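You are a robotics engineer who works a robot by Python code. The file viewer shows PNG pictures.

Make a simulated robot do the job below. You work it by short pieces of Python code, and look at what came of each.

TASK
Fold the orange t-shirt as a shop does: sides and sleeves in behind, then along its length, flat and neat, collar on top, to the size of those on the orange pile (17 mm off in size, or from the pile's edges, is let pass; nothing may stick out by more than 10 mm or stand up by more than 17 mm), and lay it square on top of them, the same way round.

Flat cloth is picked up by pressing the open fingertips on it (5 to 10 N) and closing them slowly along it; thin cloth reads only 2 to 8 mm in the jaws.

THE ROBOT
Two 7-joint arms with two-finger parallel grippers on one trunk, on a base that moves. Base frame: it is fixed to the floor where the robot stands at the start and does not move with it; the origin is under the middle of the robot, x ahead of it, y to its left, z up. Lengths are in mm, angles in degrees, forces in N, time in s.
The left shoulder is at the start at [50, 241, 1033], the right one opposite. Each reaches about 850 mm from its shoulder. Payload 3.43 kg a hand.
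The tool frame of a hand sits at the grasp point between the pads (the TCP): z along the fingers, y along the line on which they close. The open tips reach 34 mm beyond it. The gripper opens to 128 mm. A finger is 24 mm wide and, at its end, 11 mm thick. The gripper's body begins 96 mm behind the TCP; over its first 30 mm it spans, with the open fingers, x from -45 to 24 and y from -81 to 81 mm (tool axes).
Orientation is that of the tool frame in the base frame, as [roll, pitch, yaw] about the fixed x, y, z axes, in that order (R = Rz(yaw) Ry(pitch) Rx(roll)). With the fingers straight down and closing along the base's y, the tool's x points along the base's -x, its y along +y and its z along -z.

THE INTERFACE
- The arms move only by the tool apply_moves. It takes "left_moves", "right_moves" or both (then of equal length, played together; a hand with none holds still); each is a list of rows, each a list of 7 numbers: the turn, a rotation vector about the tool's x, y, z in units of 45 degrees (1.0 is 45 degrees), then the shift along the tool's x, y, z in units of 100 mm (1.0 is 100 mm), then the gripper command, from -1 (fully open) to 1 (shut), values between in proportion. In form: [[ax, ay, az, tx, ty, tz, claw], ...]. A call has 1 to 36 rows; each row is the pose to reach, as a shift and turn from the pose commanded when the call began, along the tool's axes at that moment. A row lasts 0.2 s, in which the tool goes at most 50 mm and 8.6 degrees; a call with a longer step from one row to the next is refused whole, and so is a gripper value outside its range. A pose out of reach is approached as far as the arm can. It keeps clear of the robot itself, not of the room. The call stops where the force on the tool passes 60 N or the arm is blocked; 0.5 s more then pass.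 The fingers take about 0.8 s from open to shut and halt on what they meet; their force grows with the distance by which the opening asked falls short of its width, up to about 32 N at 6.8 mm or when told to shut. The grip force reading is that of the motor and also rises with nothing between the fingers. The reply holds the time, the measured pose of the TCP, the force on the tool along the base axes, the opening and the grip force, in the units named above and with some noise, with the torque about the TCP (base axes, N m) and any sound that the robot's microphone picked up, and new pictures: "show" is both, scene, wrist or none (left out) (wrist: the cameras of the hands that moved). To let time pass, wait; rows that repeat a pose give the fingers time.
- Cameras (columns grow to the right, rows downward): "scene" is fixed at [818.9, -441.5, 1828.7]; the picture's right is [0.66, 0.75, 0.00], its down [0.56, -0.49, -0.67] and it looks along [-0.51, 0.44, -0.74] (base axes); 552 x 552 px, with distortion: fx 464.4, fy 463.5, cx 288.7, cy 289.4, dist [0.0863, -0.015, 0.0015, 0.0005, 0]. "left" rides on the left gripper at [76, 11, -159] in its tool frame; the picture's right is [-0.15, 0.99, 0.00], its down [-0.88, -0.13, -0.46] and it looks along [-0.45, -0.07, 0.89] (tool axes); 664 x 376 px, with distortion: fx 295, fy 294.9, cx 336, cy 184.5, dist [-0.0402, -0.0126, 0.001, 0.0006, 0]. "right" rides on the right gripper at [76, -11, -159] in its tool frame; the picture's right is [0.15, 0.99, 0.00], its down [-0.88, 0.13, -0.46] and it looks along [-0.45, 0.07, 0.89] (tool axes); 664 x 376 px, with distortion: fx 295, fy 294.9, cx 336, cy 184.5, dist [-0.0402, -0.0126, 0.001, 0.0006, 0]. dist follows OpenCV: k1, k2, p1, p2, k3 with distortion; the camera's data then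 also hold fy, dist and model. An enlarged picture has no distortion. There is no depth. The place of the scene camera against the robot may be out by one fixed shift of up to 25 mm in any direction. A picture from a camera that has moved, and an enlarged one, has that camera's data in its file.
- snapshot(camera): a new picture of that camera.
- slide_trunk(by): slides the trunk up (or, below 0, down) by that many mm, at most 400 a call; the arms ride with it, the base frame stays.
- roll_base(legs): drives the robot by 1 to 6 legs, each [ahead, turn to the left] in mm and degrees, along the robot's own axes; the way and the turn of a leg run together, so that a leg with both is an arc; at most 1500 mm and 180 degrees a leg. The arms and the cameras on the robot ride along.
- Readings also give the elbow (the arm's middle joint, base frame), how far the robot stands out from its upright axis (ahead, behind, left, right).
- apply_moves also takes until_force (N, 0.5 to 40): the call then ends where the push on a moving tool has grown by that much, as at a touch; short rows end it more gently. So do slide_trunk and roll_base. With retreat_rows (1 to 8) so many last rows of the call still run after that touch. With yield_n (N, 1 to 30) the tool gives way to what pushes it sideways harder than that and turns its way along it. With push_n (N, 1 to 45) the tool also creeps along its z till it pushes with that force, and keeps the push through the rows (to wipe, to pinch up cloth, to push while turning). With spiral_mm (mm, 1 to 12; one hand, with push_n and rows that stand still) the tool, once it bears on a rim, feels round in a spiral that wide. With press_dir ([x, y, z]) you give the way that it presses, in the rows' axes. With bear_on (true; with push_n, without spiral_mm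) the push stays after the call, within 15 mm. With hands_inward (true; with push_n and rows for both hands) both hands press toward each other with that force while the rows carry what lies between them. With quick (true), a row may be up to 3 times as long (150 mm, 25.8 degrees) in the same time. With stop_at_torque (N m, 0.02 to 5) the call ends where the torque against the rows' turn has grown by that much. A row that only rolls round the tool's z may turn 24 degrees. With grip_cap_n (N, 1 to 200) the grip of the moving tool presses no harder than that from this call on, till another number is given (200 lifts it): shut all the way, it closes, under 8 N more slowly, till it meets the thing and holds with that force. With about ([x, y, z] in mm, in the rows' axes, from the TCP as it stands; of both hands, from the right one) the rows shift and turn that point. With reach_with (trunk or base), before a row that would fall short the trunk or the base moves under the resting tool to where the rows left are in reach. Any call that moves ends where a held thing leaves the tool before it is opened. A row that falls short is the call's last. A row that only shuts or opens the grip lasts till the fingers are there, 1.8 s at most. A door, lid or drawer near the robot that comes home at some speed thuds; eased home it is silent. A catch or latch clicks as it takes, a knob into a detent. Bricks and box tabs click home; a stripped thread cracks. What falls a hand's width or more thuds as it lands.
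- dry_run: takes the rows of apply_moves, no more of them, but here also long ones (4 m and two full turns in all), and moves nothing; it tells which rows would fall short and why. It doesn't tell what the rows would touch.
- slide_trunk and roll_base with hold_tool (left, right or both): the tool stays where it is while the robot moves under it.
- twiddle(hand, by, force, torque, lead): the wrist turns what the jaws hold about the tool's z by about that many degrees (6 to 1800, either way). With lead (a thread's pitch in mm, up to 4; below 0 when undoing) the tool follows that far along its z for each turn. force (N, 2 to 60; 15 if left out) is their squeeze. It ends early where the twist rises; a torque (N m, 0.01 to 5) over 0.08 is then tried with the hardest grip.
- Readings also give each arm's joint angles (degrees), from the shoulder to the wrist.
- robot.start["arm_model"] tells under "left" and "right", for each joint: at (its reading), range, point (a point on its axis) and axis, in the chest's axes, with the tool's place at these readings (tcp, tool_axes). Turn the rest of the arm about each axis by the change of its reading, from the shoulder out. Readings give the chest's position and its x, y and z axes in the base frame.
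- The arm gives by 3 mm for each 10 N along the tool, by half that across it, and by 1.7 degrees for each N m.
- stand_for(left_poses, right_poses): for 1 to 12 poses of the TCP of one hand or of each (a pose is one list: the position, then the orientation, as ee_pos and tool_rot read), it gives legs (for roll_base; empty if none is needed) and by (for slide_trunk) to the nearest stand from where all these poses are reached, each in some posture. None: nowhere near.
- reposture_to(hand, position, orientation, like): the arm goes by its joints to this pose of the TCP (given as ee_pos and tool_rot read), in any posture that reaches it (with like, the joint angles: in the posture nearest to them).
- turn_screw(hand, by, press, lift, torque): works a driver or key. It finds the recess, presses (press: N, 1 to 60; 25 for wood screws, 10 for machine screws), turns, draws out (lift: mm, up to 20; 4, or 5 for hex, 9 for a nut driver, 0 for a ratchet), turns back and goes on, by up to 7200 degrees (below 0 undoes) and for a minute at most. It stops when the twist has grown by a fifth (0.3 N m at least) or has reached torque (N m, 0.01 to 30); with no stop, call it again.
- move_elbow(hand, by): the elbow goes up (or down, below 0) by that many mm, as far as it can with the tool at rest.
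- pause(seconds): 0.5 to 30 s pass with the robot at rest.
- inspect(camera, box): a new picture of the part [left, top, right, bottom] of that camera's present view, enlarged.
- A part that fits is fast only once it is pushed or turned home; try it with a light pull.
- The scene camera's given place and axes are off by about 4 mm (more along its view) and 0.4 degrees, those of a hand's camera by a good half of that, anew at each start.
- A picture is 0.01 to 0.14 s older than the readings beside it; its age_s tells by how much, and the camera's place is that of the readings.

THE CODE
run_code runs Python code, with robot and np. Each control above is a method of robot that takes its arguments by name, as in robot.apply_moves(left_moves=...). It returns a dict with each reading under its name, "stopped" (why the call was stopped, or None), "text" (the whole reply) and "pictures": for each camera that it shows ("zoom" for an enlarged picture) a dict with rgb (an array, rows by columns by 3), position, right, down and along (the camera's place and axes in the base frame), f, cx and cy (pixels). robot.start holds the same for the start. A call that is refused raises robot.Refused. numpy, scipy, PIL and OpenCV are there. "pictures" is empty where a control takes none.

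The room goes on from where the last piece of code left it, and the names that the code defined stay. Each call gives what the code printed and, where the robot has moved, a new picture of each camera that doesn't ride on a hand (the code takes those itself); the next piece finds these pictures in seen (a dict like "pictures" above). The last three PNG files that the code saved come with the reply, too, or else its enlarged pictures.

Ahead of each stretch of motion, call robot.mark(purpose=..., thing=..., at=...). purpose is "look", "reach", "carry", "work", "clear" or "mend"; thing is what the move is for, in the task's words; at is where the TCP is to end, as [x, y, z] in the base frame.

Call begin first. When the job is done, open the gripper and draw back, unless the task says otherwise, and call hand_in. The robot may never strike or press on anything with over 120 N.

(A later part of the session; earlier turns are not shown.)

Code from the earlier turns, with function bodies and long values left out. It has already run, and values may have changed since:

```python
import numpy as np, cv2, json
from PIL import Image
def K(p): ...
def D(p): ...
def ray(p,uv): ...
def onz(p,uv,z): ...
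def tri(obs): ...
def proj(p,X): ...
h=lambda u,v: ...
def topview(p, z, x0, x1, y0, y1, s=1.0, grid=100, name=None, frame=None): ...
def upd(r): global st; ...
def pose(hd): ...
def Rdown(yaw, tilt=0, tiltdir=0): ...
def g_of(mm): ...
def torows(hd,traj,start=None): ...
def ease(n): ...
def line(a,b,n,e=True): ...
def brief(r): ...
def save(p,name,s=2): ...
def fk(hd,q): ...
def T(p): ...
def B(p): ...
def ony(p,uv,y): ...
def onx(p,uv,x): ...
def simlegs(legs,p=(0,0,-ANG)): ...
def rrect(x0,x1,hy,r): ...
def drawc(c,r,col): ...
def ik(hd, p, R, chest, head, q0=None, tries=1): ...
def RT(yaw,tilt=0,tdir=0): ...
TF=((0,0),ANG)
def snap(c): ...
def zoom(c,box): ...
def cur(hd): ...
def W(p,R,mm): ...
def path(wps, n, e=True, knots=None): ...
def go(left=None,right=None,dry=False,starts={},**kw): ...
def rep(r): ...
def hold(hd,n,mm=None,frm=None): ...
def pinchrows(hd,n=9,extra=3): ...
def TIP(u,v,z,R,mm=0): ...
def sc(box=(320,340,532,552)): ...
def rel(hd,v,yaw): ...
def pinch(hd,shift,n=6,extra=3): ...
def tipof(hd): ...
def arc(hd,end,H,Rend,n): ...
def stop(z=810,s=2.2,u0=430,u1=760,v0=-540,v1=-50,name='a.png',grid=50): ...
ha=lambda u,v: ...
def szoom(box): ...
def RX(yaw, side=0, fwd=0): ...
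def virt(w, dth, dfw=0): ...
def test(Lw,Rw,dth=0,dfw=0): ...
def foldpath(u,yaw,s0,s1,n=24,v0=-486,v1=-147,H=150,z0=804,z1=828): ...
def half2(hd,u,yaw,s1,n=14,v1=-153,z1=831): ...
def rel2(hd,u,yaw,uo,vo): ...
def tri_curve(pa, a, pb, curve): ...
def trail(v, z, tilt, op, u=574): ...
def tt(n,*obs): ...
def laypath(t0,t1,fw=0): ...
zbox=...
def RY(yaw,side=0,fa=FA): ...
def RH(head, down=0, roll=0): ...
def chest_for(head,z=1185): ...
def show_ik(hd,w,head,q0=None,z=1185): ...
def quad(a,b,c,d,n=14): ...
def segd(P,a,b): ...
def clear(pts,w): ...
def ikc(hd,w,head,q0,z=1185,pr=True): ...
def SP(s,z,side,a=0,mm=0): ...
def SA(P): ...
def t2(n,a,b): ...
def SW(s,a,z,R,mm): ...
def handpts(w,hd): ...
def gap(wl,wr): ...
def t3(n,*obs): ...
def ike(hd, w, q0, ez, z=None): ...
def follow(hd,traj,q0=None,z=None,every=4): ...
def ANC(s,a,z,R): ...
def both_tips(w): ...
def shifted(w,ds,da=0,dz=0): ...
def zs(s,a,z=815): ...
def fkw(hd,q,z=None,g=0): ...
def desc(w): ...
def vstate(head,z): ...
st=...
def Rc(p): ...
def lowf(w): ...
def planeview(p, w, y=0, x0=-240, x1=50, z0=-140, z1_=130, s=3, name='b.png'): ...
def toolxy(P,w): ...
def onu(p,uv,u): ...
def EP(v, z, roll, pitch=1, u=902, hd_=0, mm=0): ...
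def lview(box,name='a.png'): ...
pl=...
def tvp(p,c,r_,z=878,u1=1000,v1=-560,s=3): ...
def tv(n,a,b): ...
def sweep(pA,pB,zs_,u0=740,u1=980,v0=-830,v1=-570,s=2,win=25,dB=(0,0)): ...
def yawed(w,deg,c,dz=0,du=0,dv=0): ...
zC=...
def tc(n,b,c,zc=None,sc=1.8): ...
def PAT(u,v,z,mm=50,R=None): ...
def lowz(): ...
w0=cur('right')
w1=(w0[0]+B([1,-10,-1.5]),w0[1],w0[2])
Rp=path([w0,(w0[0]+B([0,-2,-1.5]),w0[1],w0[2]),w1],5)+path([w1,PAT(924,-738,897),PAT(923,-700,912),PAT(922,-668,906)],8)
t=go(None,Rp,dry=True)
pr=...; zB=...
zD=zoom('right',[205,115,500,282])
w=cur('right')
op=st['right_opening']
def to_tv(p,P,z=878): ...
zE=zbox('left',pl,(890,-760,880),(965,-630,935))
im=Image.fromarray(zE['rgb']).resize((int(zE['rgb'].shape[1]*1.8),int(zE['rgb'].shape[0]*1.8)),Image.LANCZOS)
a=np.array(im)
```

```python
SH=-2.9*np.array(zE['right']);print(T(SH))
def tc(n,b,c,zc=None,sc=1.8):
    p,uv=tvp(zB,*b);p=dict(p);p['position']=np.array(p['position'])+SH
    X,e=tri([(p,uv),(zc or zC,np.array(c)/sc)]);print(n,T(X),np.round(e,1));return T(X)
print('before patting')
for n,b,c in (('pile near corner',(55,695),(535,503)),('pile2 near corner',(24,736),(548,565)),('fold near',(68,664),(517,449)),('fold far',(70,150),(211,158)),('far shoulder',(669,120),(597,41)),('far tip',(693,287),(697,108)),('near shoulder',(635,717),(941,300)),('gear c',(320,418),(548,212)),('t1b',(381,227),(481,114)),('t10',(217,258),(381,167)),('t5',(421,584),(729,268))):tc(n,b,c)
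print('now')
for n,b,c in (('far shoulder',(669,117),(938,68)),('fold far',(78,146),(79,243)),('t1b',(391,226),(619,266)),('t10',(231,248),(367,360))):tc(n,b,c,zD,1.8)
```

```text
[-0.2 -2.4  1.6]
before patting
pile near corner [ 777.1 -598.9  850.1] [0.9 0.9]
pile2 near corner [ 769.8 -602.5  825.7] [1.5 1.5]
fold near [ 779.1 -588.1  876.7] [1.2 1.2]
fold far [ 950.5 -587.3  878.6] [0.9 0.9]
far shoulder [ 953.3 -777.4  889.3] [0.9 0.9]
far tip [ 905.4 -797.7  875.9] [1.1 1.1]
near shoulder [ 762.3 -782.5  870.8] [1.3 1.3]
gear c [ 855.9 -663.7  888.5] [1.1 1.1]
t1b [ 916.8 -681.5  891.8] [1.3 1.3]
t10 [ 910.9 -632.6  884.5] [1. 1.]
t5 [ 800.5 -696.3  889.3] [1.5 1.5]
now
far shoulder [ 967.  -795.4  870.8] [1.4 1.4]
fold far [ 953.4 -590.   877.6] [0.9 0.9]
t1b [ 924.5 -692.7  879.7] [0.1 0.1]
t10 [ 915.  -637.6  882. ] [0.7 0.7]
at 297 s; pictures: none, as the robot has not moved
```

```python
def pat(a,u,v,z=870,hop=903,n=9):
    pa=T(a[0]+a[1].apply([-12,0,34]))
    return path([a,PAT(pa[0],pa[1],893),PAT((pa[0]+u)/2,(pa[1]+v)/2,hop),PAT(u,v,893),PAT(u,v,z)],n+2)+[PAT(u,v,z)]
Rp=line(cur('right'),PAT(925,-664,869.5),5)+[PAT(925,-664,869.5)]
Rp+=pat(Rp[-1],862,-686,870.5)
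Rp+=pat(Rp[-1],805,-676,870)
print(len(Rp));follow('right',Rp,every=6)
t=go(None,Rp,dry=True)
if 'every row' in t:
    robot.mark(purpose='work',thing='orange t-shirt',at=list(map(float,Rp[-1][0])))
    r=go(None,Rp)
    Rv2=TIP(748,-560,955,RH(-38,19,0),124)
    Rp=path([cur('right'),PAT(803,-674,900),PAT(780,-630,930,85,RH(-28,26)),Rv2],12)
    follow('right',Rp,every=3)
    t=go(None,Rp,dry=True)
    if 'every row' in t and not r['stopped']:
        robot.mark(purpose='clear',thing='orange t-shirt',at=list(map(float,Rv2[0])))
        r=go(None,Rp)
    pr=snap('right');save(pr,'r.png',2)
    zC=zbox('right',pr,(755,-815,800),(965,-580,895));save(zC,'a.png',1.8)
    zB=zbox('left',pl,(750,-825,850),(970,-565,890))
    topview(zB,878,730,1000,-860,-560,3,grid=20,frame=TF,name='b.png')
```

```text
30
   5 [ 60.  53. -81.  70.  10. -44. -91.] 0.0 elb [ 454. -683. 1123.] {'lid': 52, 'box': 128, 'wood': 306, 'table': 106}
   11 [ 60.  62. -81.  84.  12. -49. -91.] 0.0 elb [ 422. -719. 1146.] {'lid': 48, 'box': 144, 'wood': 308, 'table': 140}
   17 [ 56.  64. -81.  86.   6. -48. -85.] 0.0 elb [ 408. -727. 1139.] {'lid': 37, 'box': 103, 'wood': 305, 'table': 107}
   23 [ 56.  72. -81.  99.   8. -54. -85.] 0.0 elb [ 382. -747. 1160.] {'lid': 55, 'box': 109, 'wood': 307, 'table': 139}
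   29 [ 52.  71. -83. 100.   1. -54. -78.] 0.0 elb [ 377. -748. 1152.] {'lid': 45, 'box': 72, 'wood': 304, 'table': 107}
every row is in reach
stopped None t 303.7 chest z 1222.8
left [ 680.3 -300.3 1380. ] [-145.6, 6.9, -146.0] F [2.3 1.3 0.8] open 119.2 0.1 elb [ 437.  -35. 1394.] [ 123.  -10.  -66.   29.  -70.   95. -126.]
right [ 782.9 -667.   898.9] [-179.9, -60.1, 2.1] F [-1.3 -1.9  1.4] open 49.8 0.0 elb [ 377. -748. 1155.] [ 53.  72. -84. 101.   1. -54. -77.]
   2 [ 56.  74. -82. 107.   5. -60. -81.] 0.0 elb [ 373. -753. 1166.] {'lid': 60, 'box': 104, 'wood': 307, 'table': 146}
   5 [ 56.  68. -82. 114.   2. -78. -77.] 0.0 elb [ 394. -738. 1150.] {'lid': 45, 'box': 116, 'wood': 306, 'table': 158}
   8 [ 55.  59. -83. 117.  -3. -96. -75.] 0.0 elb [ 425. -709. 1123.] {'lid': 30, 'box': 128, 'wood': 303, 'table': 158}
   11 [  55.   51.  -84.  116.   -6. -107.  -73.] 0.0 elb [ 446. -680. 1103.] {'lid': 34, 'box': 143, 'wood': 301, 'table': 155}
every row is in reach
stopped None t 306.6 chest z 1222.1
left [ 680.9 -300.1 1379.6] [-145.6, 6.8, -146.0] F [1.2 2.6 1.8] open 119.2 0.2 elb [ 437.  -35. 1394.] [ 123.  -10.  -66.   29.  -70.   95. -126.]
right [ 723.1 -540.   965.6] [179.7, -70.7, -13.6] F [-0.4 -1.7 -2.4] open 123.8 0.2 elb [ 447. -680. 1103.] [  55.   52.  -84.  116.   -6. -107.  -73.]
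at 307 s; pictures: scene, r.png, a.png, b.png
```

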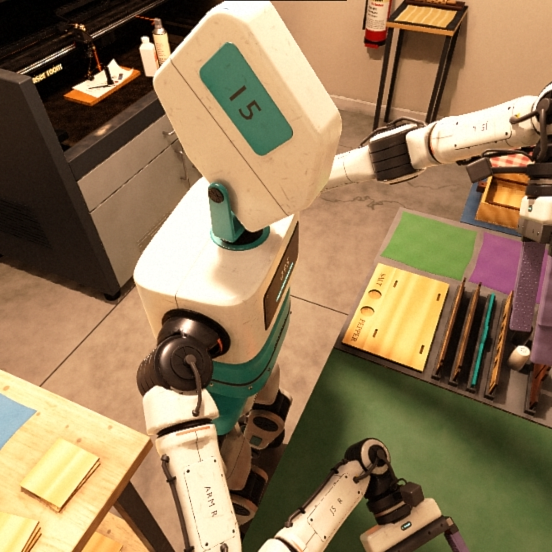

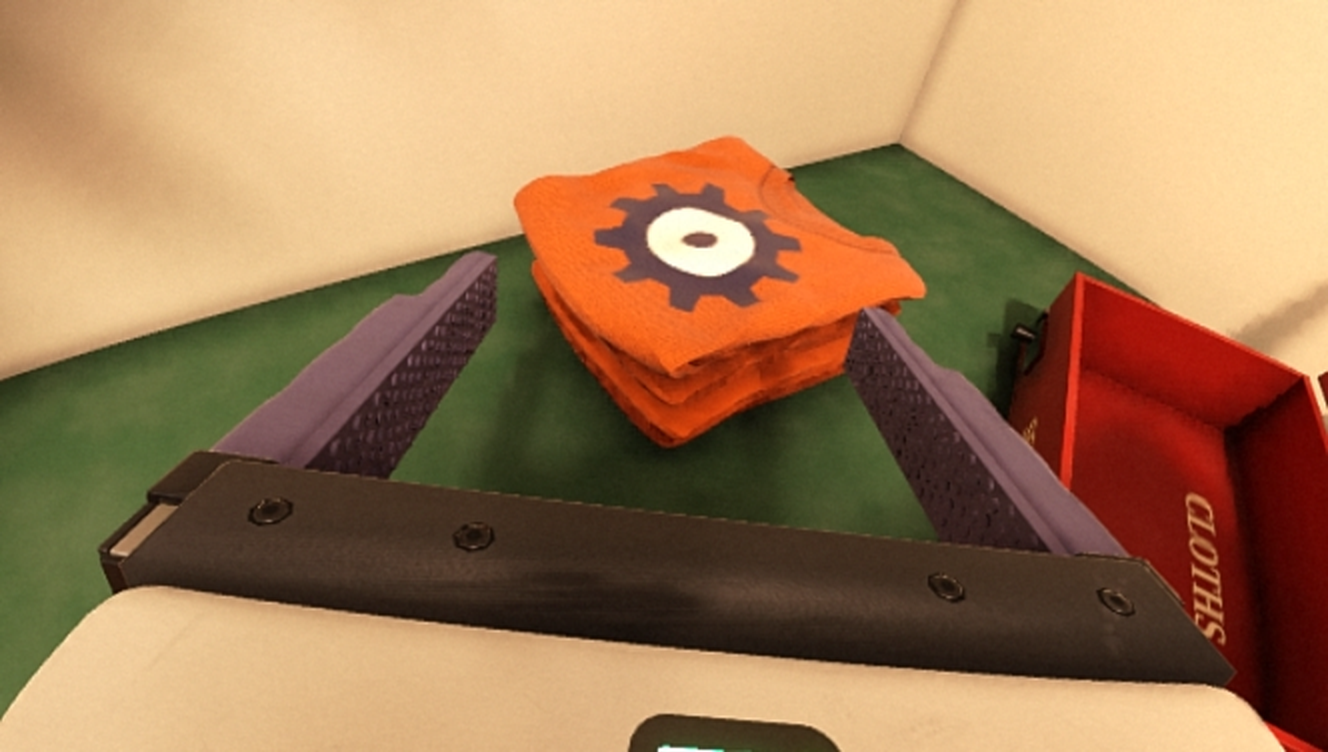

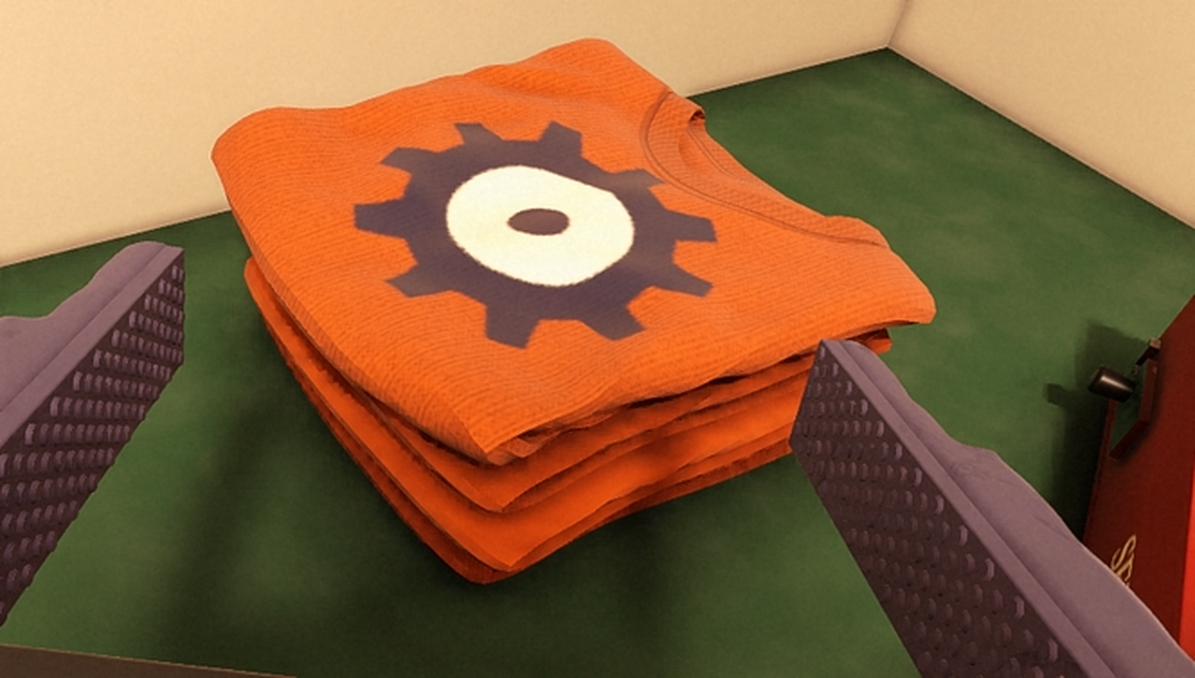

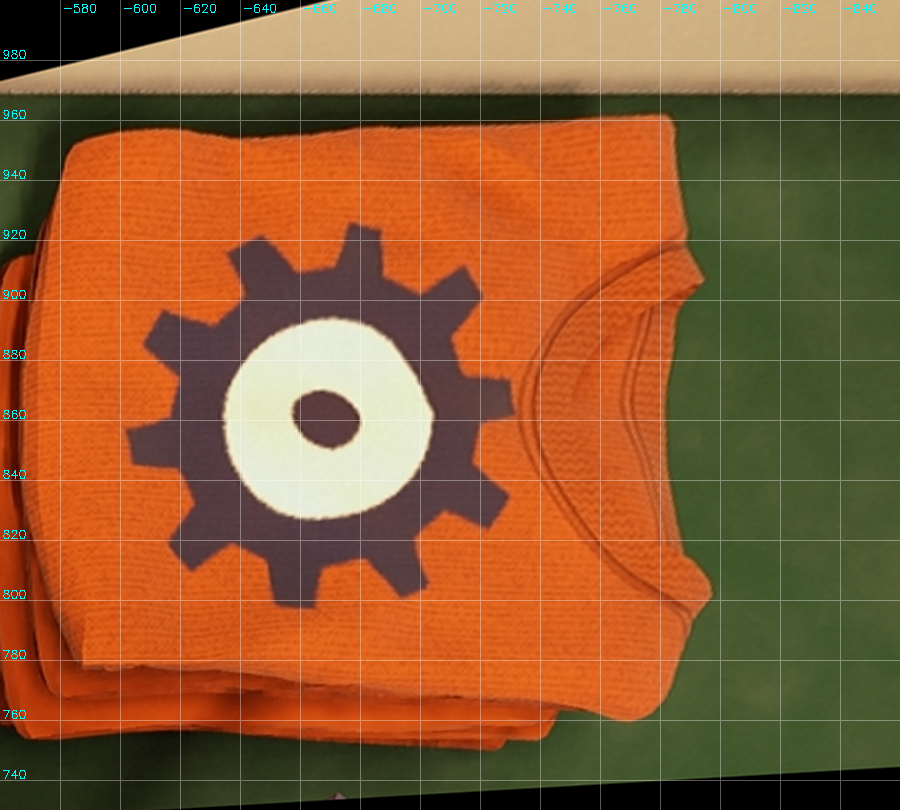

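```python
for n,b,c in (('pile near corner',(55,695),(501,510)),('pile2 near corner',(24,736),(506,570)),('fold near',(84,663),(484,453)),('fold far',(73,148),(213,155)),('far shoulder',(671,119),(608,41)),('far tip',(704,280),(704,110)),('near tip',(711,595),(866,221)),('near shoulder',(648,714),(934,312)),('gear c',(326,419),(539,221)),
 ('t1',(349,222),(455,124)),('t1b',(381,230),(481,124)),('t2',(466,266),(552,121)),('t2b',(483,296),(581,134)),('t3',(509,379),(645,168)),('t3b',(515,413),(664,181)),('t4',(509,496),(711,220)),('t4b',(489,529),(717,241)),('t5',(429,582),(713,286)),('t5b',(403,599),(701,297)),('t6',(314,609),(644,330)),('t6b',(275,606),(616,341)),('t7',(191,571),(525,348)),('t7b',(168,543),(486,338)),('t8',(131,464),(408,297)),('t8b',(126,429),(384,280)),('t9',(143,344),(355,228)),('t9b',(162,310),(355,206)),('t10',(227,252),(380,163)),('t10b',(262,235),(397,148))):tc(n,b,c)
print('far silhouette on u=945:',[onu(zC,np.array(a)/1.8,945).round() for a in ((240,120),(275,108),(340,107),(400,88),(450,75),(490,65),(540,55),(590,38))])
pB=dict(zB);pB['position']=np.array(pB['position'])+SH
Hh,Sc=sweep(pB,zC,np.arange(850,905,1.5),win=30)
for i in range(50,450,30):print(int(980-i/2),' '.join(('%4d'%Hh[i,j] if Sc[i,j]>.6 else '   .') for j in range(20,480,30)))
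print('   ',' '.join('%4d'%(-570-j/2) for j in range(20,480,30)))
z6=zoom('right',[335,55,470,165]);save(z6,'c.png',1.6)
```

```text
pile near corner [ 779.  -602.3  845.4] [1.4 1.4]
pile2 near corner [ 771.3 -603.8  822.4] [0.8 0.8]
fold near [ 779.4 -591.8  877.6] [0.2 0.2]
fold far [ 953.4 -589.7  874.8] [0.1 0.1]
far shoulder [ 953.8 -778.9  889. ] [1.4 1.4]
far tip [ 908.7 -803.2  874.3] [1.2 1.2]
near tip [ 801.1 -789.6  887.3] [3.4 3.4]
near shoulder [ 762.1 -782.9  875.3] [1.1 1.1]
gear c [ 857.3 -668.   885.3] [0.9 0.9]
t1 [ 921.6 -674.7  886.7] [1.1 1.1]
t1b [ 919.6 -686.   885.5] [1. 1.]
t2 [ 905.5 -710.3  889.7] [0.6 0.6]
t2b [ 897.  -718.7  886.7] [1. 1.]
t3 [ 870.6 -729.9  884.2] [1.6 1.6]
t3b [ 859.1 -730.3  885.3] [0.9 0.9]
t4 [ 830.9 -727.9  886.2] [1.3 1.3]
t4b [ 820.3 -721.3  885.9] [1.1 1.1]
t5 [ 803.7 -703.9  883.2] [1.4 1.4]
t5b [ 796.8 -690.9  887.9] [0.5 0.5]
t6 [ 794.4 -663.7  885.3] [0.7 0.7]
t6b [ 796.  -652.8  883.4] [1.3 1.3]
t7 [ 809.4 -627.4  879.4] [1.1 1.1]
t7b [ 818.8 -619.3  879.3] [0.7 0.7]
t8 [ 844.2 -605.6  881.8] [0.8 0.8]
t8b [ 856.4 -604.4  880.5] [0.5 0.5]
t9 [ 884.3 -609.6  881.3] [0.5 0.5]
t9b [ 895.6 -616.   881.4] [0.6 0.6]
t10 [ 914.  -636.9  882.8] [0.9 0.9]
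t10b [ 919.  -647.4  884. ] [0.6 0.6]
far silhouette on u=945: [array([ 945., -597.,  892.]), array([ 945., -611.,  894.]), array([ 945., -638.,  889.]), array([ 945., -665.,  892.]), array([ 945., -688.,  893.]), array([ 945., -708.,  894.]), array([ 945., -734.,  894.]), array([ 945., -761.,  898.])]
955    .    .    .    .    .    .    .    .    .    .    .    .    .    .    .    .
940    .    .    .    .    .    .    .    .    .    .    .    .    .    .    .    .
925    .  862    .    .  883    .    .    .    .    .    .    .    .    .    .    .
910  866  850    .    .    .  890    .  892  887    .    .    .    .  874    .    .
895  884  850  878  884  884  884  887  890  889    .    .    .    .    .  872    .
880  851    .  883  883  877  881  887  889  889    .    .    .    .    .  872    .
865  850  850  878    .    .    .  884  889  890    .  889    .    .    .  872  871
850  862    .  881  889  889  887  886  893  895    .  889    .    .    .  872  871
835  863    .  881  884  886  884  884  883  878  889  889  889    .    .  872  872
820  872    .    .  880  874  883  884  884    .  886    .  887    .    .    .    .
805  874    .    .    .    .  886    .  887  889    .    .    .  884  883  880  880
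790  868    .    .    .    .  884    .    .    .    .    .    .    .    .  881  878
775  857  851  884    .    .  875  874  875  874  874  850    .    .  883  883    .
760    .    .    .  896    .    .    .    .    .    .    .    .  878  884  883    .
    -580 -595 -610 -625 -640 -655 -670 -685 -700 -715 -730 -745 -760 -775 -790 -805
at 307 s; pictures: c.png
```

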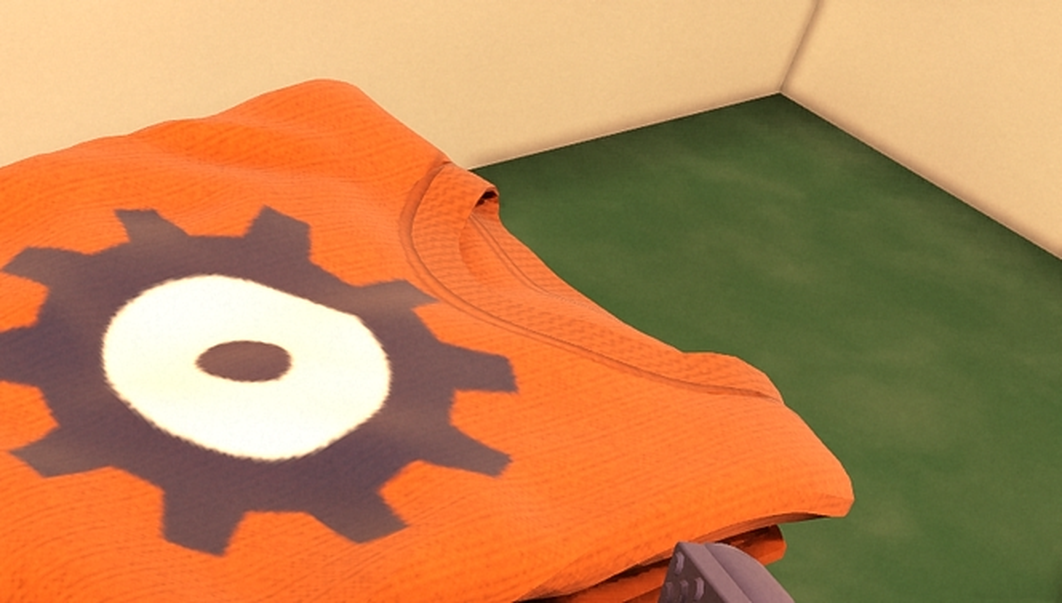

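```python
def P2(u,v,z): return PAT(u,v,z,14)
def pat2(a,u,v,z,hop=906,n=11):
    pa=T(a[0]+a[1].apply([-12,0,34]))
    return path([a,P2(pa[0],pa[1],896),P2((pa[0]+u)/2,(pa[1]+v)/2,hop),P2(u,v,896),P2(u,v,z)],n)+[P2(u,v,z)]
Rp=path([cur('right'),PAT(850,-690,930,50,RH(-27,26)),P2(930,-754,910),P2(937,-758,893),P2(938,-758,871)],17)
Rp+=line(Rp[-1],P2(944,-759,871),3)
Rp+=pat2(Rp[-1],937,-610,868,n=13)
print(len(Rp),max(np.linalg.norm(a[0]-b[0]) for a,b in zip(Rp,Rp[1:])));follow('right',Rp,every=4)
t=go(None,Rp,dry=True)
if 'every row' in t:
    robot.mark(purpose='work',thing='orange t-shirt',at=list(map(float,Rp[-1][0])))
    r=go(None,Rp)
    if not r['stopped']:
        Rp=pat2(cur('right'),853,-700,870.5,n=12)
        robot.mark(purpose='work',thing='orange t-shirt',at=list(map(float,Rp[-1][0])))
        r=go(None,Rp)
    if not r['stopped']:
        Rv2=TIP(748,-565,962,RH(-36,20,0),128)
        Rp=path([cur('right'),P2(851,-698,902),PAT(800,-640,935,70,RH(-28,26)),Rv2],13)
        follow('right',Rp,every=3)
        t=go(None,Rp,dry=True)
        if 'every row' in t:
            robot.mark(purpose='clear',thing='orange t-shirt',at=list(map(float,Rv2[0])))
            r=go(None,Rp)
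    pr=snap('right');save(pr,'r.png',2)
    zC=zbox('right',pr,(755,-815,800),(965,-580,895));save(zC,'a.png',1.8)
    zB=zbox('left',pl,(750,-825,850),(970,-565,890))
    topview(zB,878,730,1000,-860,-560,3,grid=20,frame=TF,name='b.png')
```

```text
34 25.011596334536346
   3 [ 56.  60. -82. 113.  -2. -91. -75.] 0.0 elb [ 421. -714. 1129.] {'lid': 33, 'box': 126, 'wood': 304, 'table': 158}
   7 [ 58.  67. -81. 102.   4. -68. -81.] 0.0 elb [ 400. -736. 1152.] {'lid': 48, 'box': 132, 'wood': 307, 'table': 158}
   11 [ 62.  65. -81.  80.  14. -44. -93.] 0.0 elb [ 415. -727. 1155.] {'lid': 54, 'box': 150, 'wood': 308, 'table': 156}
   15 [  63.   56.  -82.   58.   20.  -29. -101.] 0.0 elb [ 447. -697. 1138.] {'lid': 56, 'box': 134, 'wood': 307, 'table': 122}
   19 [  62.   53.  -83.   53.   19.  -27. -101.] 0.0 elb [ 455. -686. 1130.] {'lid': 57, 'box': 124, 'wood': 307, 'table': 108}
   23 [  65.   56.  -83.   60.   21.  -33. -102.] 0.0 elb [ 450. -696. 1145.] {'lid': 63, 'box': 152, 'wood': 308, 'table': 139}
   27 [ 65.  52. -82.  71.  15. -48. -95.] 0.0 elb [ 464. -678. 1136.] {'lid': 69, 'box': 161, 'wood': 308, 'table': 141}
   31 [ 63.  47. -82.  71.  11. -51. -91.] 0.0 elb [ 475. -659. 1121.] {'lid': 72, 'box': 146, 'wood': 307, 'table': 117}
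   33 [ 62.  46. -83.  69.  10. -49. -90.] 0.0 elb [ 475. -656. 1116.] {'lid': 71, 'box': 137, 'wood': 306, 'table': 105}
every row is in reach
stopped None t 313.5 chest z 1222.3
left [ 679.9 -300.  1380.3] [-145.6, 6.9, -146.0] F [-0.2  1.5  1. ] open 119.2 0.1 elb [ 437.  -35. 1394.] [ 123.  -10.  -66.   29.  -70.   95. -126.]
right [ 915.5 -601.3  898.3] [-179.9, -60.5, 1.6] F [-1.  -2.   2.6] open 13.8 0.1 elb [ 475. -655. 1114.] [ 61.  46. -81.  69.   9. -50. -90.]
stopped None t 316.6 chest z 1223.8
left [ 680.1 -299.8 1380. ] [-145.6, 6.9, -146.0] F [1.6 1.9 0.9] open 119.2 0.0 elb [ 437.  -34. 1394.] [ 123.  -10.  -66.   30.  -70.   95. -126.]
right [ 831.9 -691.6  898.3] [179.4, -60.0, 2.8] F [-1.5 -1.9  5. ] open 13.7 0.0 elb [ 399. -734. 1147.] [ 55.  67. -83.  87.   6. -46. -83.]
   2 [ 59.  70. -82.  94.   9. -52. -87.] 0.0 elb [ 391. -742. 1161.] {'lid': 55, 'box': 123, 'wood': 308, 'table': 146}
   5 [ 58.  69. -81. 107.   5. -69. -81.] 0.0 elb [ 392. -740. 1158.] {'lid': 52, 'box': 127, 'wood': 308, 'table': 161}
   8 [ 56.  64. -82. 115.   0. -87. -77.] 0.0 elb [ 412. -724. 1140.] {'lid': 39, 'box': 129, 'wood': 306, 'table': 166}
   11 [  56.   56.  -83.  118.   -4. -101.  -74.] 0.0 elb [ 434. -698. 1119.] {'lid': 33, 'box': 140, 'wood': 304, 'table': 166}
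   12 [  55.   54.  -84.  118.   -5. -104.  -74.] 0.0 elb [ 439. -692. 1114.] {'lid': 34, 'box': 144, 'wood': 303, 'table': 165}
every row is in reach
stopped None t 319.5 chest z 1223.3
left [ 680.7 -300.2 1379.8] [-145.6, 6.9, -146.0] F [3.8 0.9 0.1] open 119.2 0.0 elb [ 437.  -34. 1394.] [ 123.  -10.  -66.   30.  -70.   95. -126.]
right [ 722.1 -546.7  972.1] [-179.1, -69.5, -12.7] F [ 1.6 -4.2 -0.6] open 127.9 0.1 elb [ 439. -693. 1115.] [  55.   55.  -84.  119.   -4. -104.  -74.]
at 320 s; pictures: scene, r.png, a.png, b.png
```

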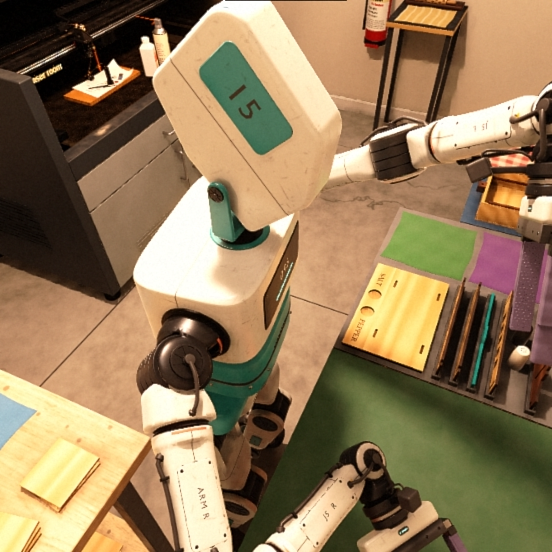

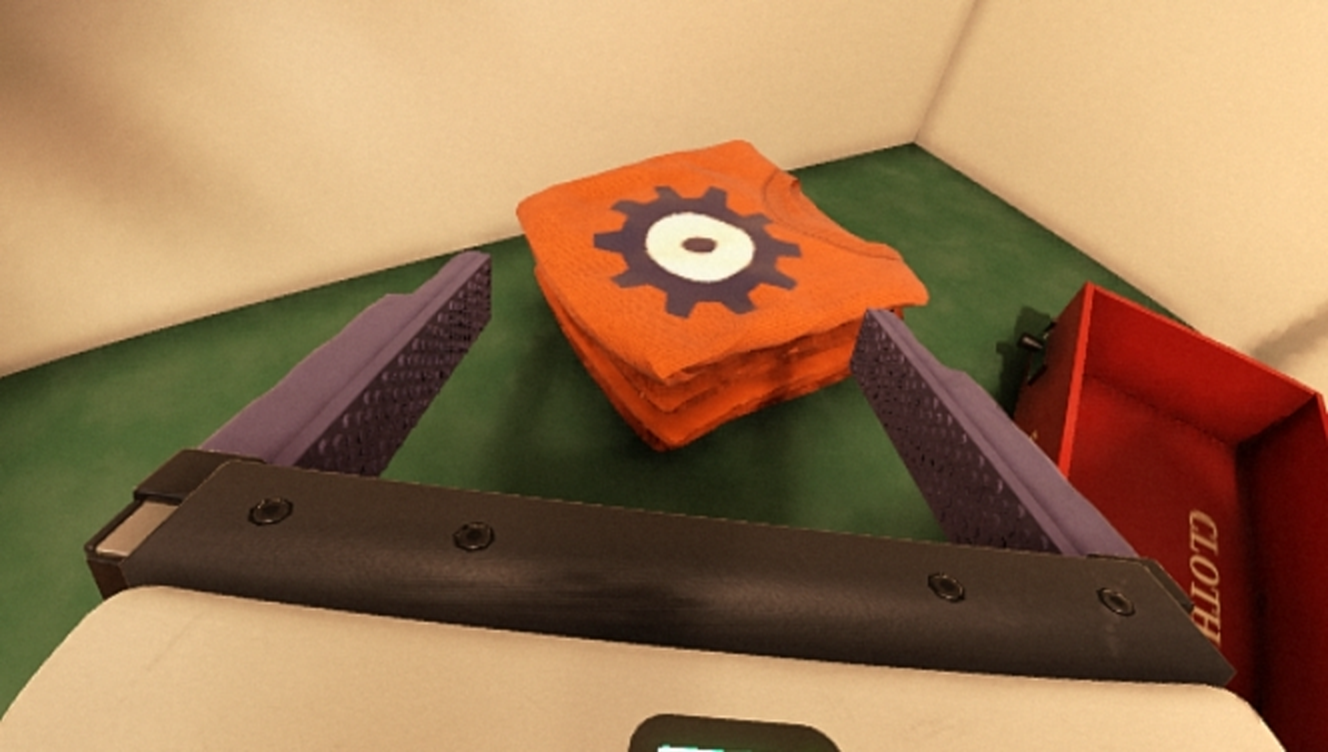

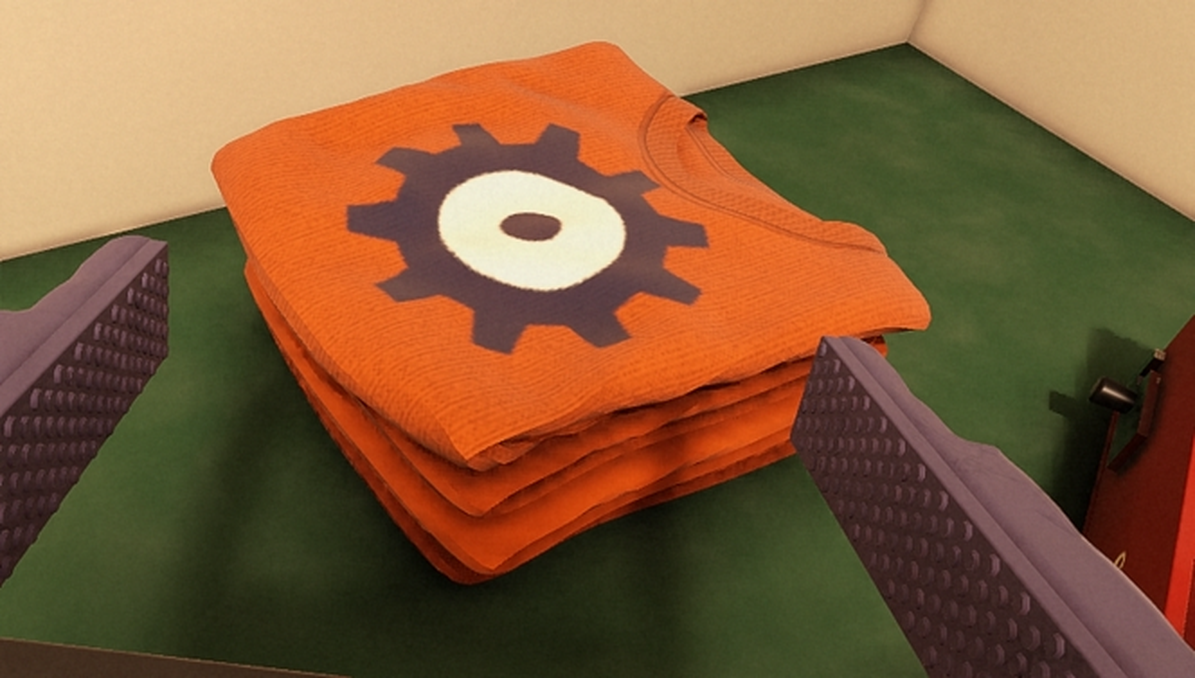

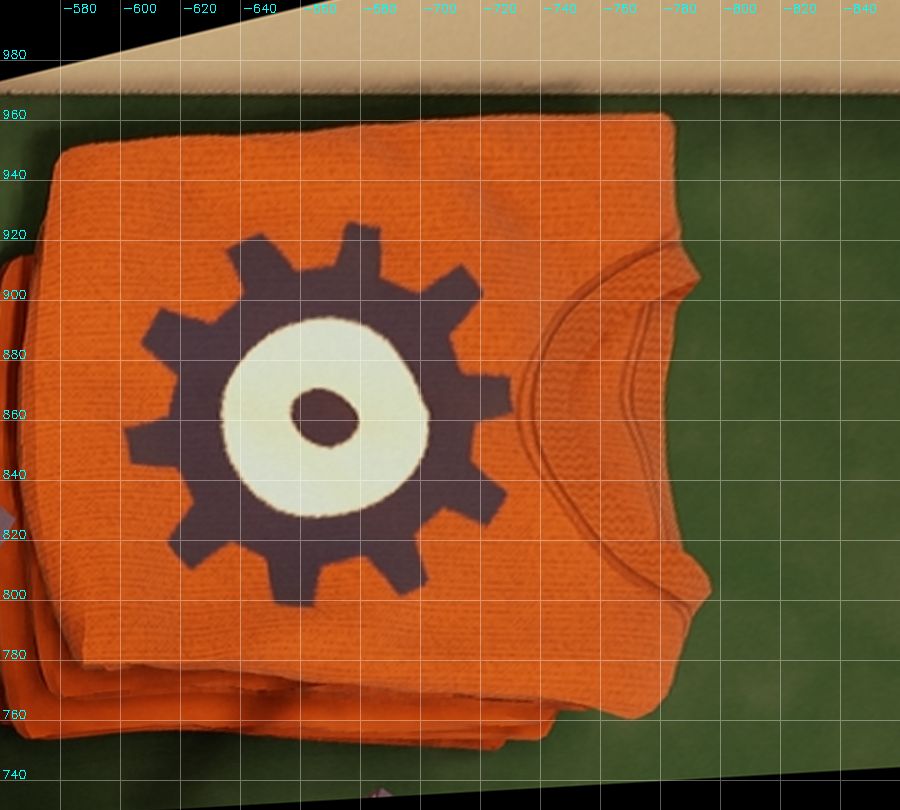

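```python
for n,b,c in (('pile near corner',(55,695),(476,515)),('pile2 near corner',(24,736),(480,570)),('fold near',(84,663),(465,457)),('fold far',(62,153),(212,162)),('far shoulder',(671,118),(614,45)),('far tip',(701,277),(706,114)),('near shoulder',(650,713),(929,320)),('gear c',(325,418),(530,227)),
 ('t1',(348,221),(452,124)),('t2',(462,265),(547,124)),('t3b',(514,411),(659,187)),('t4',(507,494),(704,224)),('t5',(429,580),(700,291)),('t6',(313,607),(630,337)),('t7',(191,570),(510,353)),('t8',(130,463),(397,301)),('t9',(141,342),(348,229)),('t10',(226,250),(376,163))):tc(n,b,c)
print('far silhouette on u=945:',[onu(zC,np.array(a)/1.8,945).round() for a in ((240,138),(290,118),(350,103),(420,85),(480,66),(540,56),(595,41))])
pB=dict(zB);pB['position']=np.array(pB['position'])+SH
print('box rim corner',T(onz(pr,h(1089,283),868)))
pl=snap('left');save(pl,'l.png',2)
print(st['left_opening'],st['right_opening'],st['text'][-200:])
```

```text
pile near corner [ 777.8 -599.   849.2] [0.4 0.4]
pile2 near corner [ 768.1 -596.8  833.4] [0.2 0.2]
fold near [ 778.9 -591.   879.8] [0.6 0.6]
fold far [ 954.1 -588.6  871.1] [0.4 0.4]
far shoulder [ 956.9 -783.1  884.6] [1.4 1.4]
far tip [ 911.9 -806.1  870.4] [1.4 1.4]
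near shoulder [ 762.3 -782.9  876.1] [1.1 1.1]
gear c [ 858.4 -668.4  883.8] [0.6 0.6]
t1 [ 921.5 -673.6  887.7] [1. 1.]
t2 [ 906.  -708.9  889.4] [0.4 0.4]
t3b [ 861.  -731.9  882.9] [0.8 0.8]
t4 [ 831.3 -726.7  887.1] [1.5 1.5]
t5 [ 804.3 -702.8  884.2] [1. 1.]
t6 [ 795.3 -663.9  885. ] [0.9 0.9]
t7 [ 809.8 -627.2  879.7] [1. 1.]
t8 [ 844.9 -605.8  881.3] [0.9 0.9]
t9 [ 885.1 -609.3  881.3] [0.8 0.8]
t10 [ 914.6 -636.4  883.2] [0.9 0.9]
far silhouette on u=945: [array([ 945., -597.,  885.]), array([ 945., -617.,  889.]), array([ 945., -642.,  890.]), array([ 945., -674.,  892.]), array([ 945., -702.,  895.]), array([ 945., -732.,  894.]), array([ 945., -762.,  896.])]
box rim corner [ 724.  -939.2  868. ]
119.2 127.9 152.1, 31.8]
stands out: [590.0, 280.0, 300.0, 540.0]
chest position: [248.9, -154.8, 1223.3]
chest axes: [[0.8484, 0.5294, -0.0001], [-0.5294, 0.8484, -0.0001], [0.0001, 0.0002, 1.0]]
stops so far: 1
at 320 s; pictures: l.png
```

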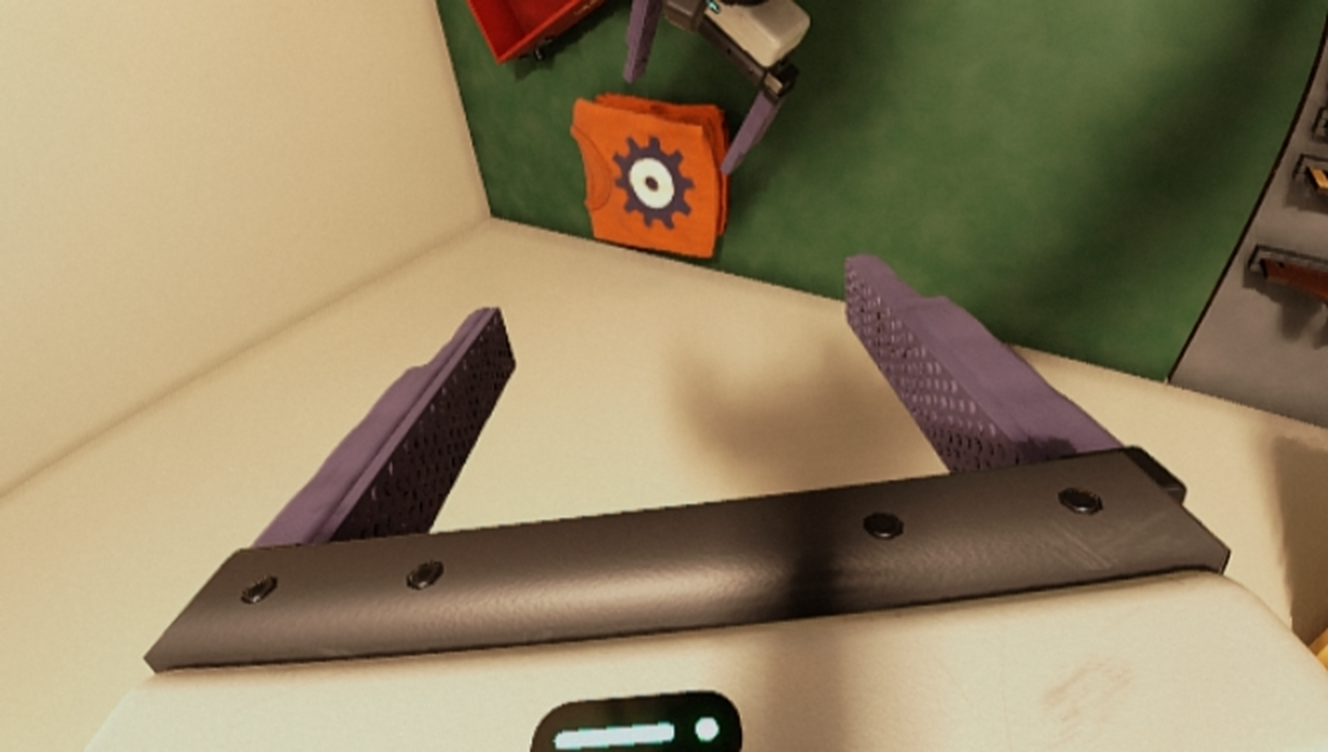

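```python
Rf=RH(-24,22,0)
def P3(u,v,z,mm=34): return PAT(u,v,z,mm,Rf)
Rp=path([cur('right'),PAT(860,-665,928,55,RH(-28,22)),P3(932,-718,908),P3(938,-722,892),P3(939,-722,871.5)],17)
follow('right',Rp,every=4)
w=Rp[-1];print('underside box',T(w[0]+w[1].apply([-45,0,-96])),T(w[0]+w[1].apply([-45,0,-126])))
t=go(None,Rp,dry=True)
if 'every row' in t:
    robot.mark(purpose='work',thing='orange t-shirt',at=list(map(float,Rp[-1][0])))
    r=go(None,Rp+[Rp[-1]]*14)
    if not r['stopped']:
        Rv2=TIP(742,-560,975,RH(-36,22,0),128)
        Rp=path([cur('right'),P3(937,-720,903),PAT(850,-650,940,70,RH(-29,22)),Rv2],15)
        follow('right',Rp,every=4)
        t=go(None,Rp,dry=True)
        if 'every row' in t:
            robot.mark(purpose='clear',thing='orange t-shirt',at=list(map(float,Rv2[0])))
            r=go(None,Rp)
    pr=snap('right');save(pr,'r.png',2)
    zC=zbox('right',pr,(755,-815,800),(965,-580,895));save(zC,'a.png',1.8)
    zB=zbox('left',pl,(750,-825,850),(970,-565,890))
    topview(zB,878,730,1000,-860,-560,3,grid=20,frame=TF,name='b.png')
```

```text
3 [ 56.  60. -83. 113.  -3. -91. -75.] 0.0 elb [ 425. -711. 1130.] {'lid': 35, 'box': 131, 'wood': 305, 'table': 160}
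   7 [ 58.  63. -82. 100.  -1. -71. -78.] 0.0 elb [ 417. -721. 1141.] {'lid': 42, 'box': 133, 'wood': 307, 'table': 151}
   11 [ 60.  60. -82.  81.   0. -51. -81.] 0.0 elb [ 429. -712. 1140.] {'lid': 46, 'box': 132, 'wood': 308, 'table': 138}
   15 [ 59.  53. -82.  63.  -3. -38. -78.] 0.0 elb [ 449. -687. 1121.] {'lid': 46, 'box': 107, 'wood': 306, 'table': 102}
   16 [ 57.  52. -82.  61.  -5. -38. -77.] 0.0 elb [ 451. -682. 1115.] {'lid': 44, 'box': 98, 'wood': 305, 'table': 90}
underside box [ 817.6 -667.9  889.6] [ 792.2 -656.6  900.8]
every row is in reach
stopped None t 325.8 chest z 1223.3
left [ 680.4 -300.2 1379.9] [-145.6, 6.9, -146.0] F [ 3.3  1.4 -0.6] open 119.2 0.0 elb [ 437.  -34. 1394.] [ 123.  -10.  -66.   30.  -70.   95. -126.]
right [ 914.  -711.5  896.3] [179.3, -67.9, 0.8] F [-0.5 -4.1  2.4] open 33.8 0.1 elb [ 449. -683. 1113.] [ 56.  52. -80.  61.  -5. -38. -78.]
   3 [ 60.  58. -80.  75.   1. -48. -83.] 0.0 elb [ 436. -704. 1135.] {'lid': 46, 'box': 135, 'wood': 307, 'table': 139}
   7 [ 58.  62. -80. 101.   0. -73. -80.] 0.0 elb [ 418. -720. 1140.] {'lid': 41, 'box': 145, 'wood': 307, 'table': 162}
   11 [ 57.  59. -80. 116.  -0. -95. -78.] 0.0 elb [ 428. -708. 1129.] {'lid': 36, 'box': 148, 'wood': 305, 'table': 178}
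   14 [  56.   55.  -81.  121.   -1. -106.  -76.] 0.0 elb [ 440. -693. 1117.] {'lid': 36, 'box': 160, 'wood': 304, 'table': 183}
every row is in reach
stopped None t 329.4 chest z 1222.9
left [ 680.6 -300.5 1379.7] [-145.6, 6.9, -146.0] F [ 1.8  1.1 -1.1] open 119.2 0.1 elb [ 437.  -34. 1394.] [ 123.  -10.  -66.   30.  -70.   95. -126.]
right [ 716.2 -541.5  986.8] [180.0, -68.2, -11.9] F [-0.8 -1.7 -1.7] open 127.6 0.1 elb [ 443. -693. 1121.] [  58.   55.  -83.  121.   -1. -106.  -75.]
at 329 s; pictures: scene, r.png, a.png, b.png
```

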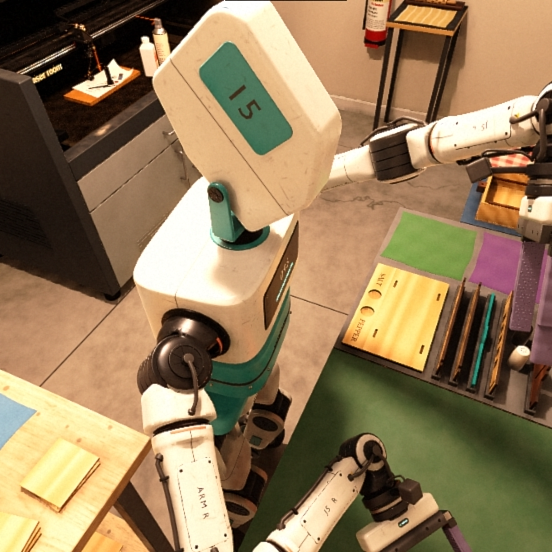

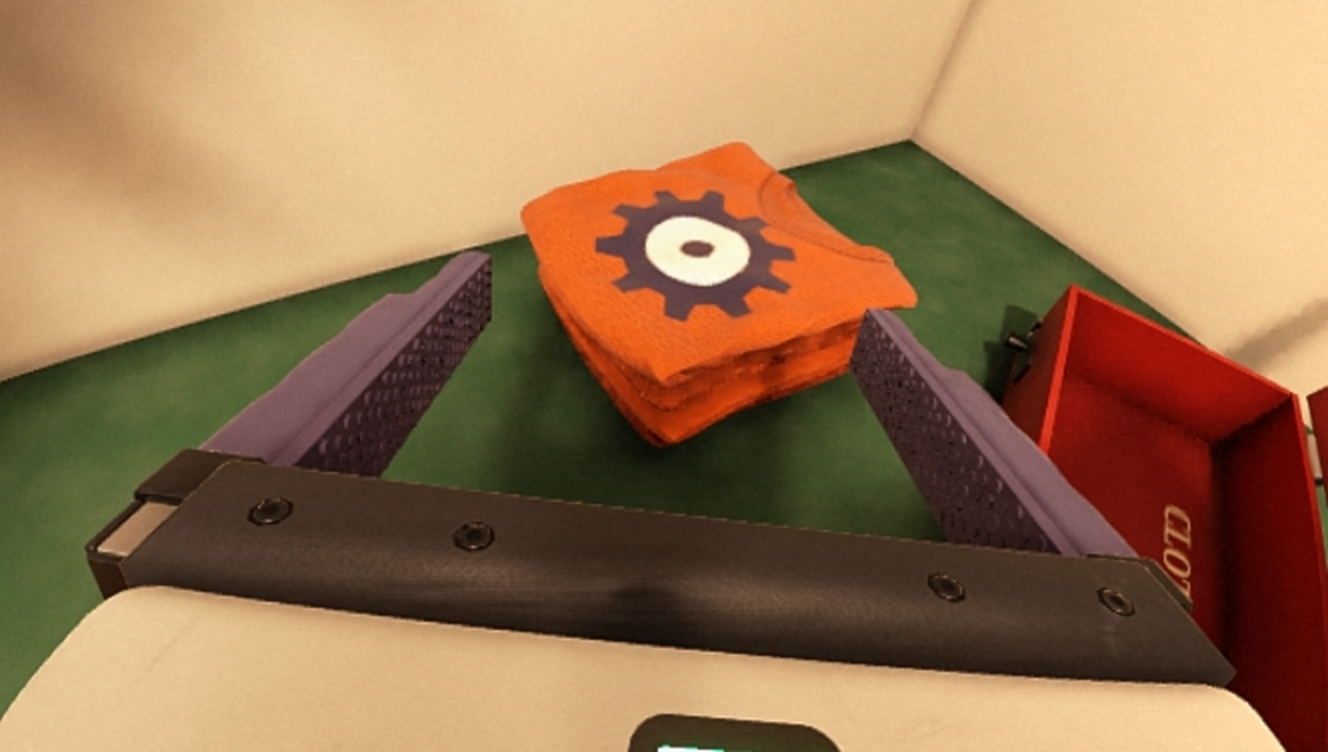

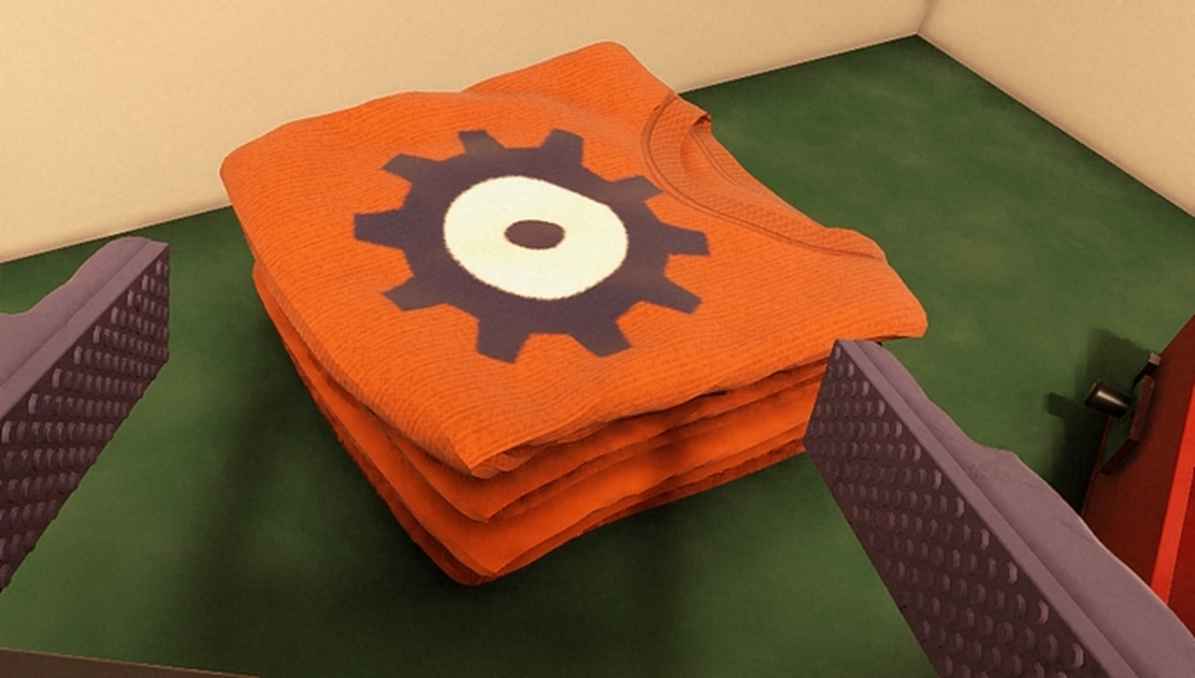

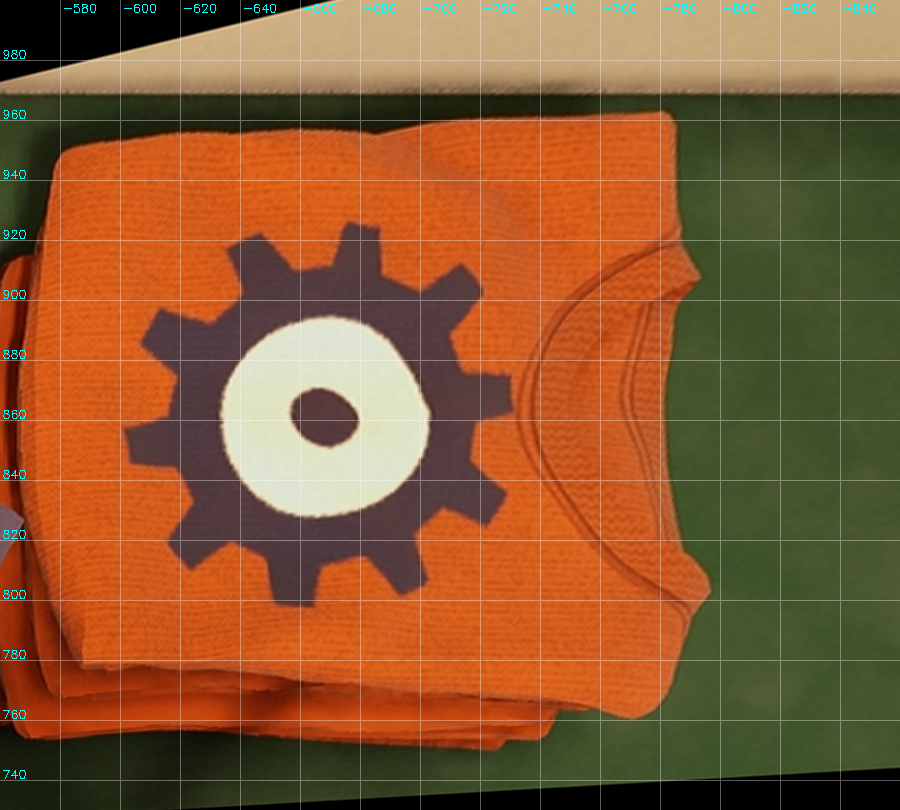

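```python
from PIL import Image
r = robot.snapshot(camera="scene")
p = r["pictures"]["scene"]
Image.fromarray(p["rgb"]).resize((1104,1104), Image.LANCZOS).save("final_scene.png")
r2 = robot.snapshot(camera="right")
Image.fromarray(r2["pictures"]["right"]["rgb"]).resize((1328,752), Image.LANCZOS).save("final_right.png")
r3 = robot.snapshot(camera="left")
Image.fromarray(r3["pictures"]["left"]["rgb"]).resize((1328,752), Image.LANCZOS).save("final_left.png")
print(r3["text"][:1500])
```

```text
taken
at 329 s; pictures: final_scene.png, final_right.png, final_left.png
```

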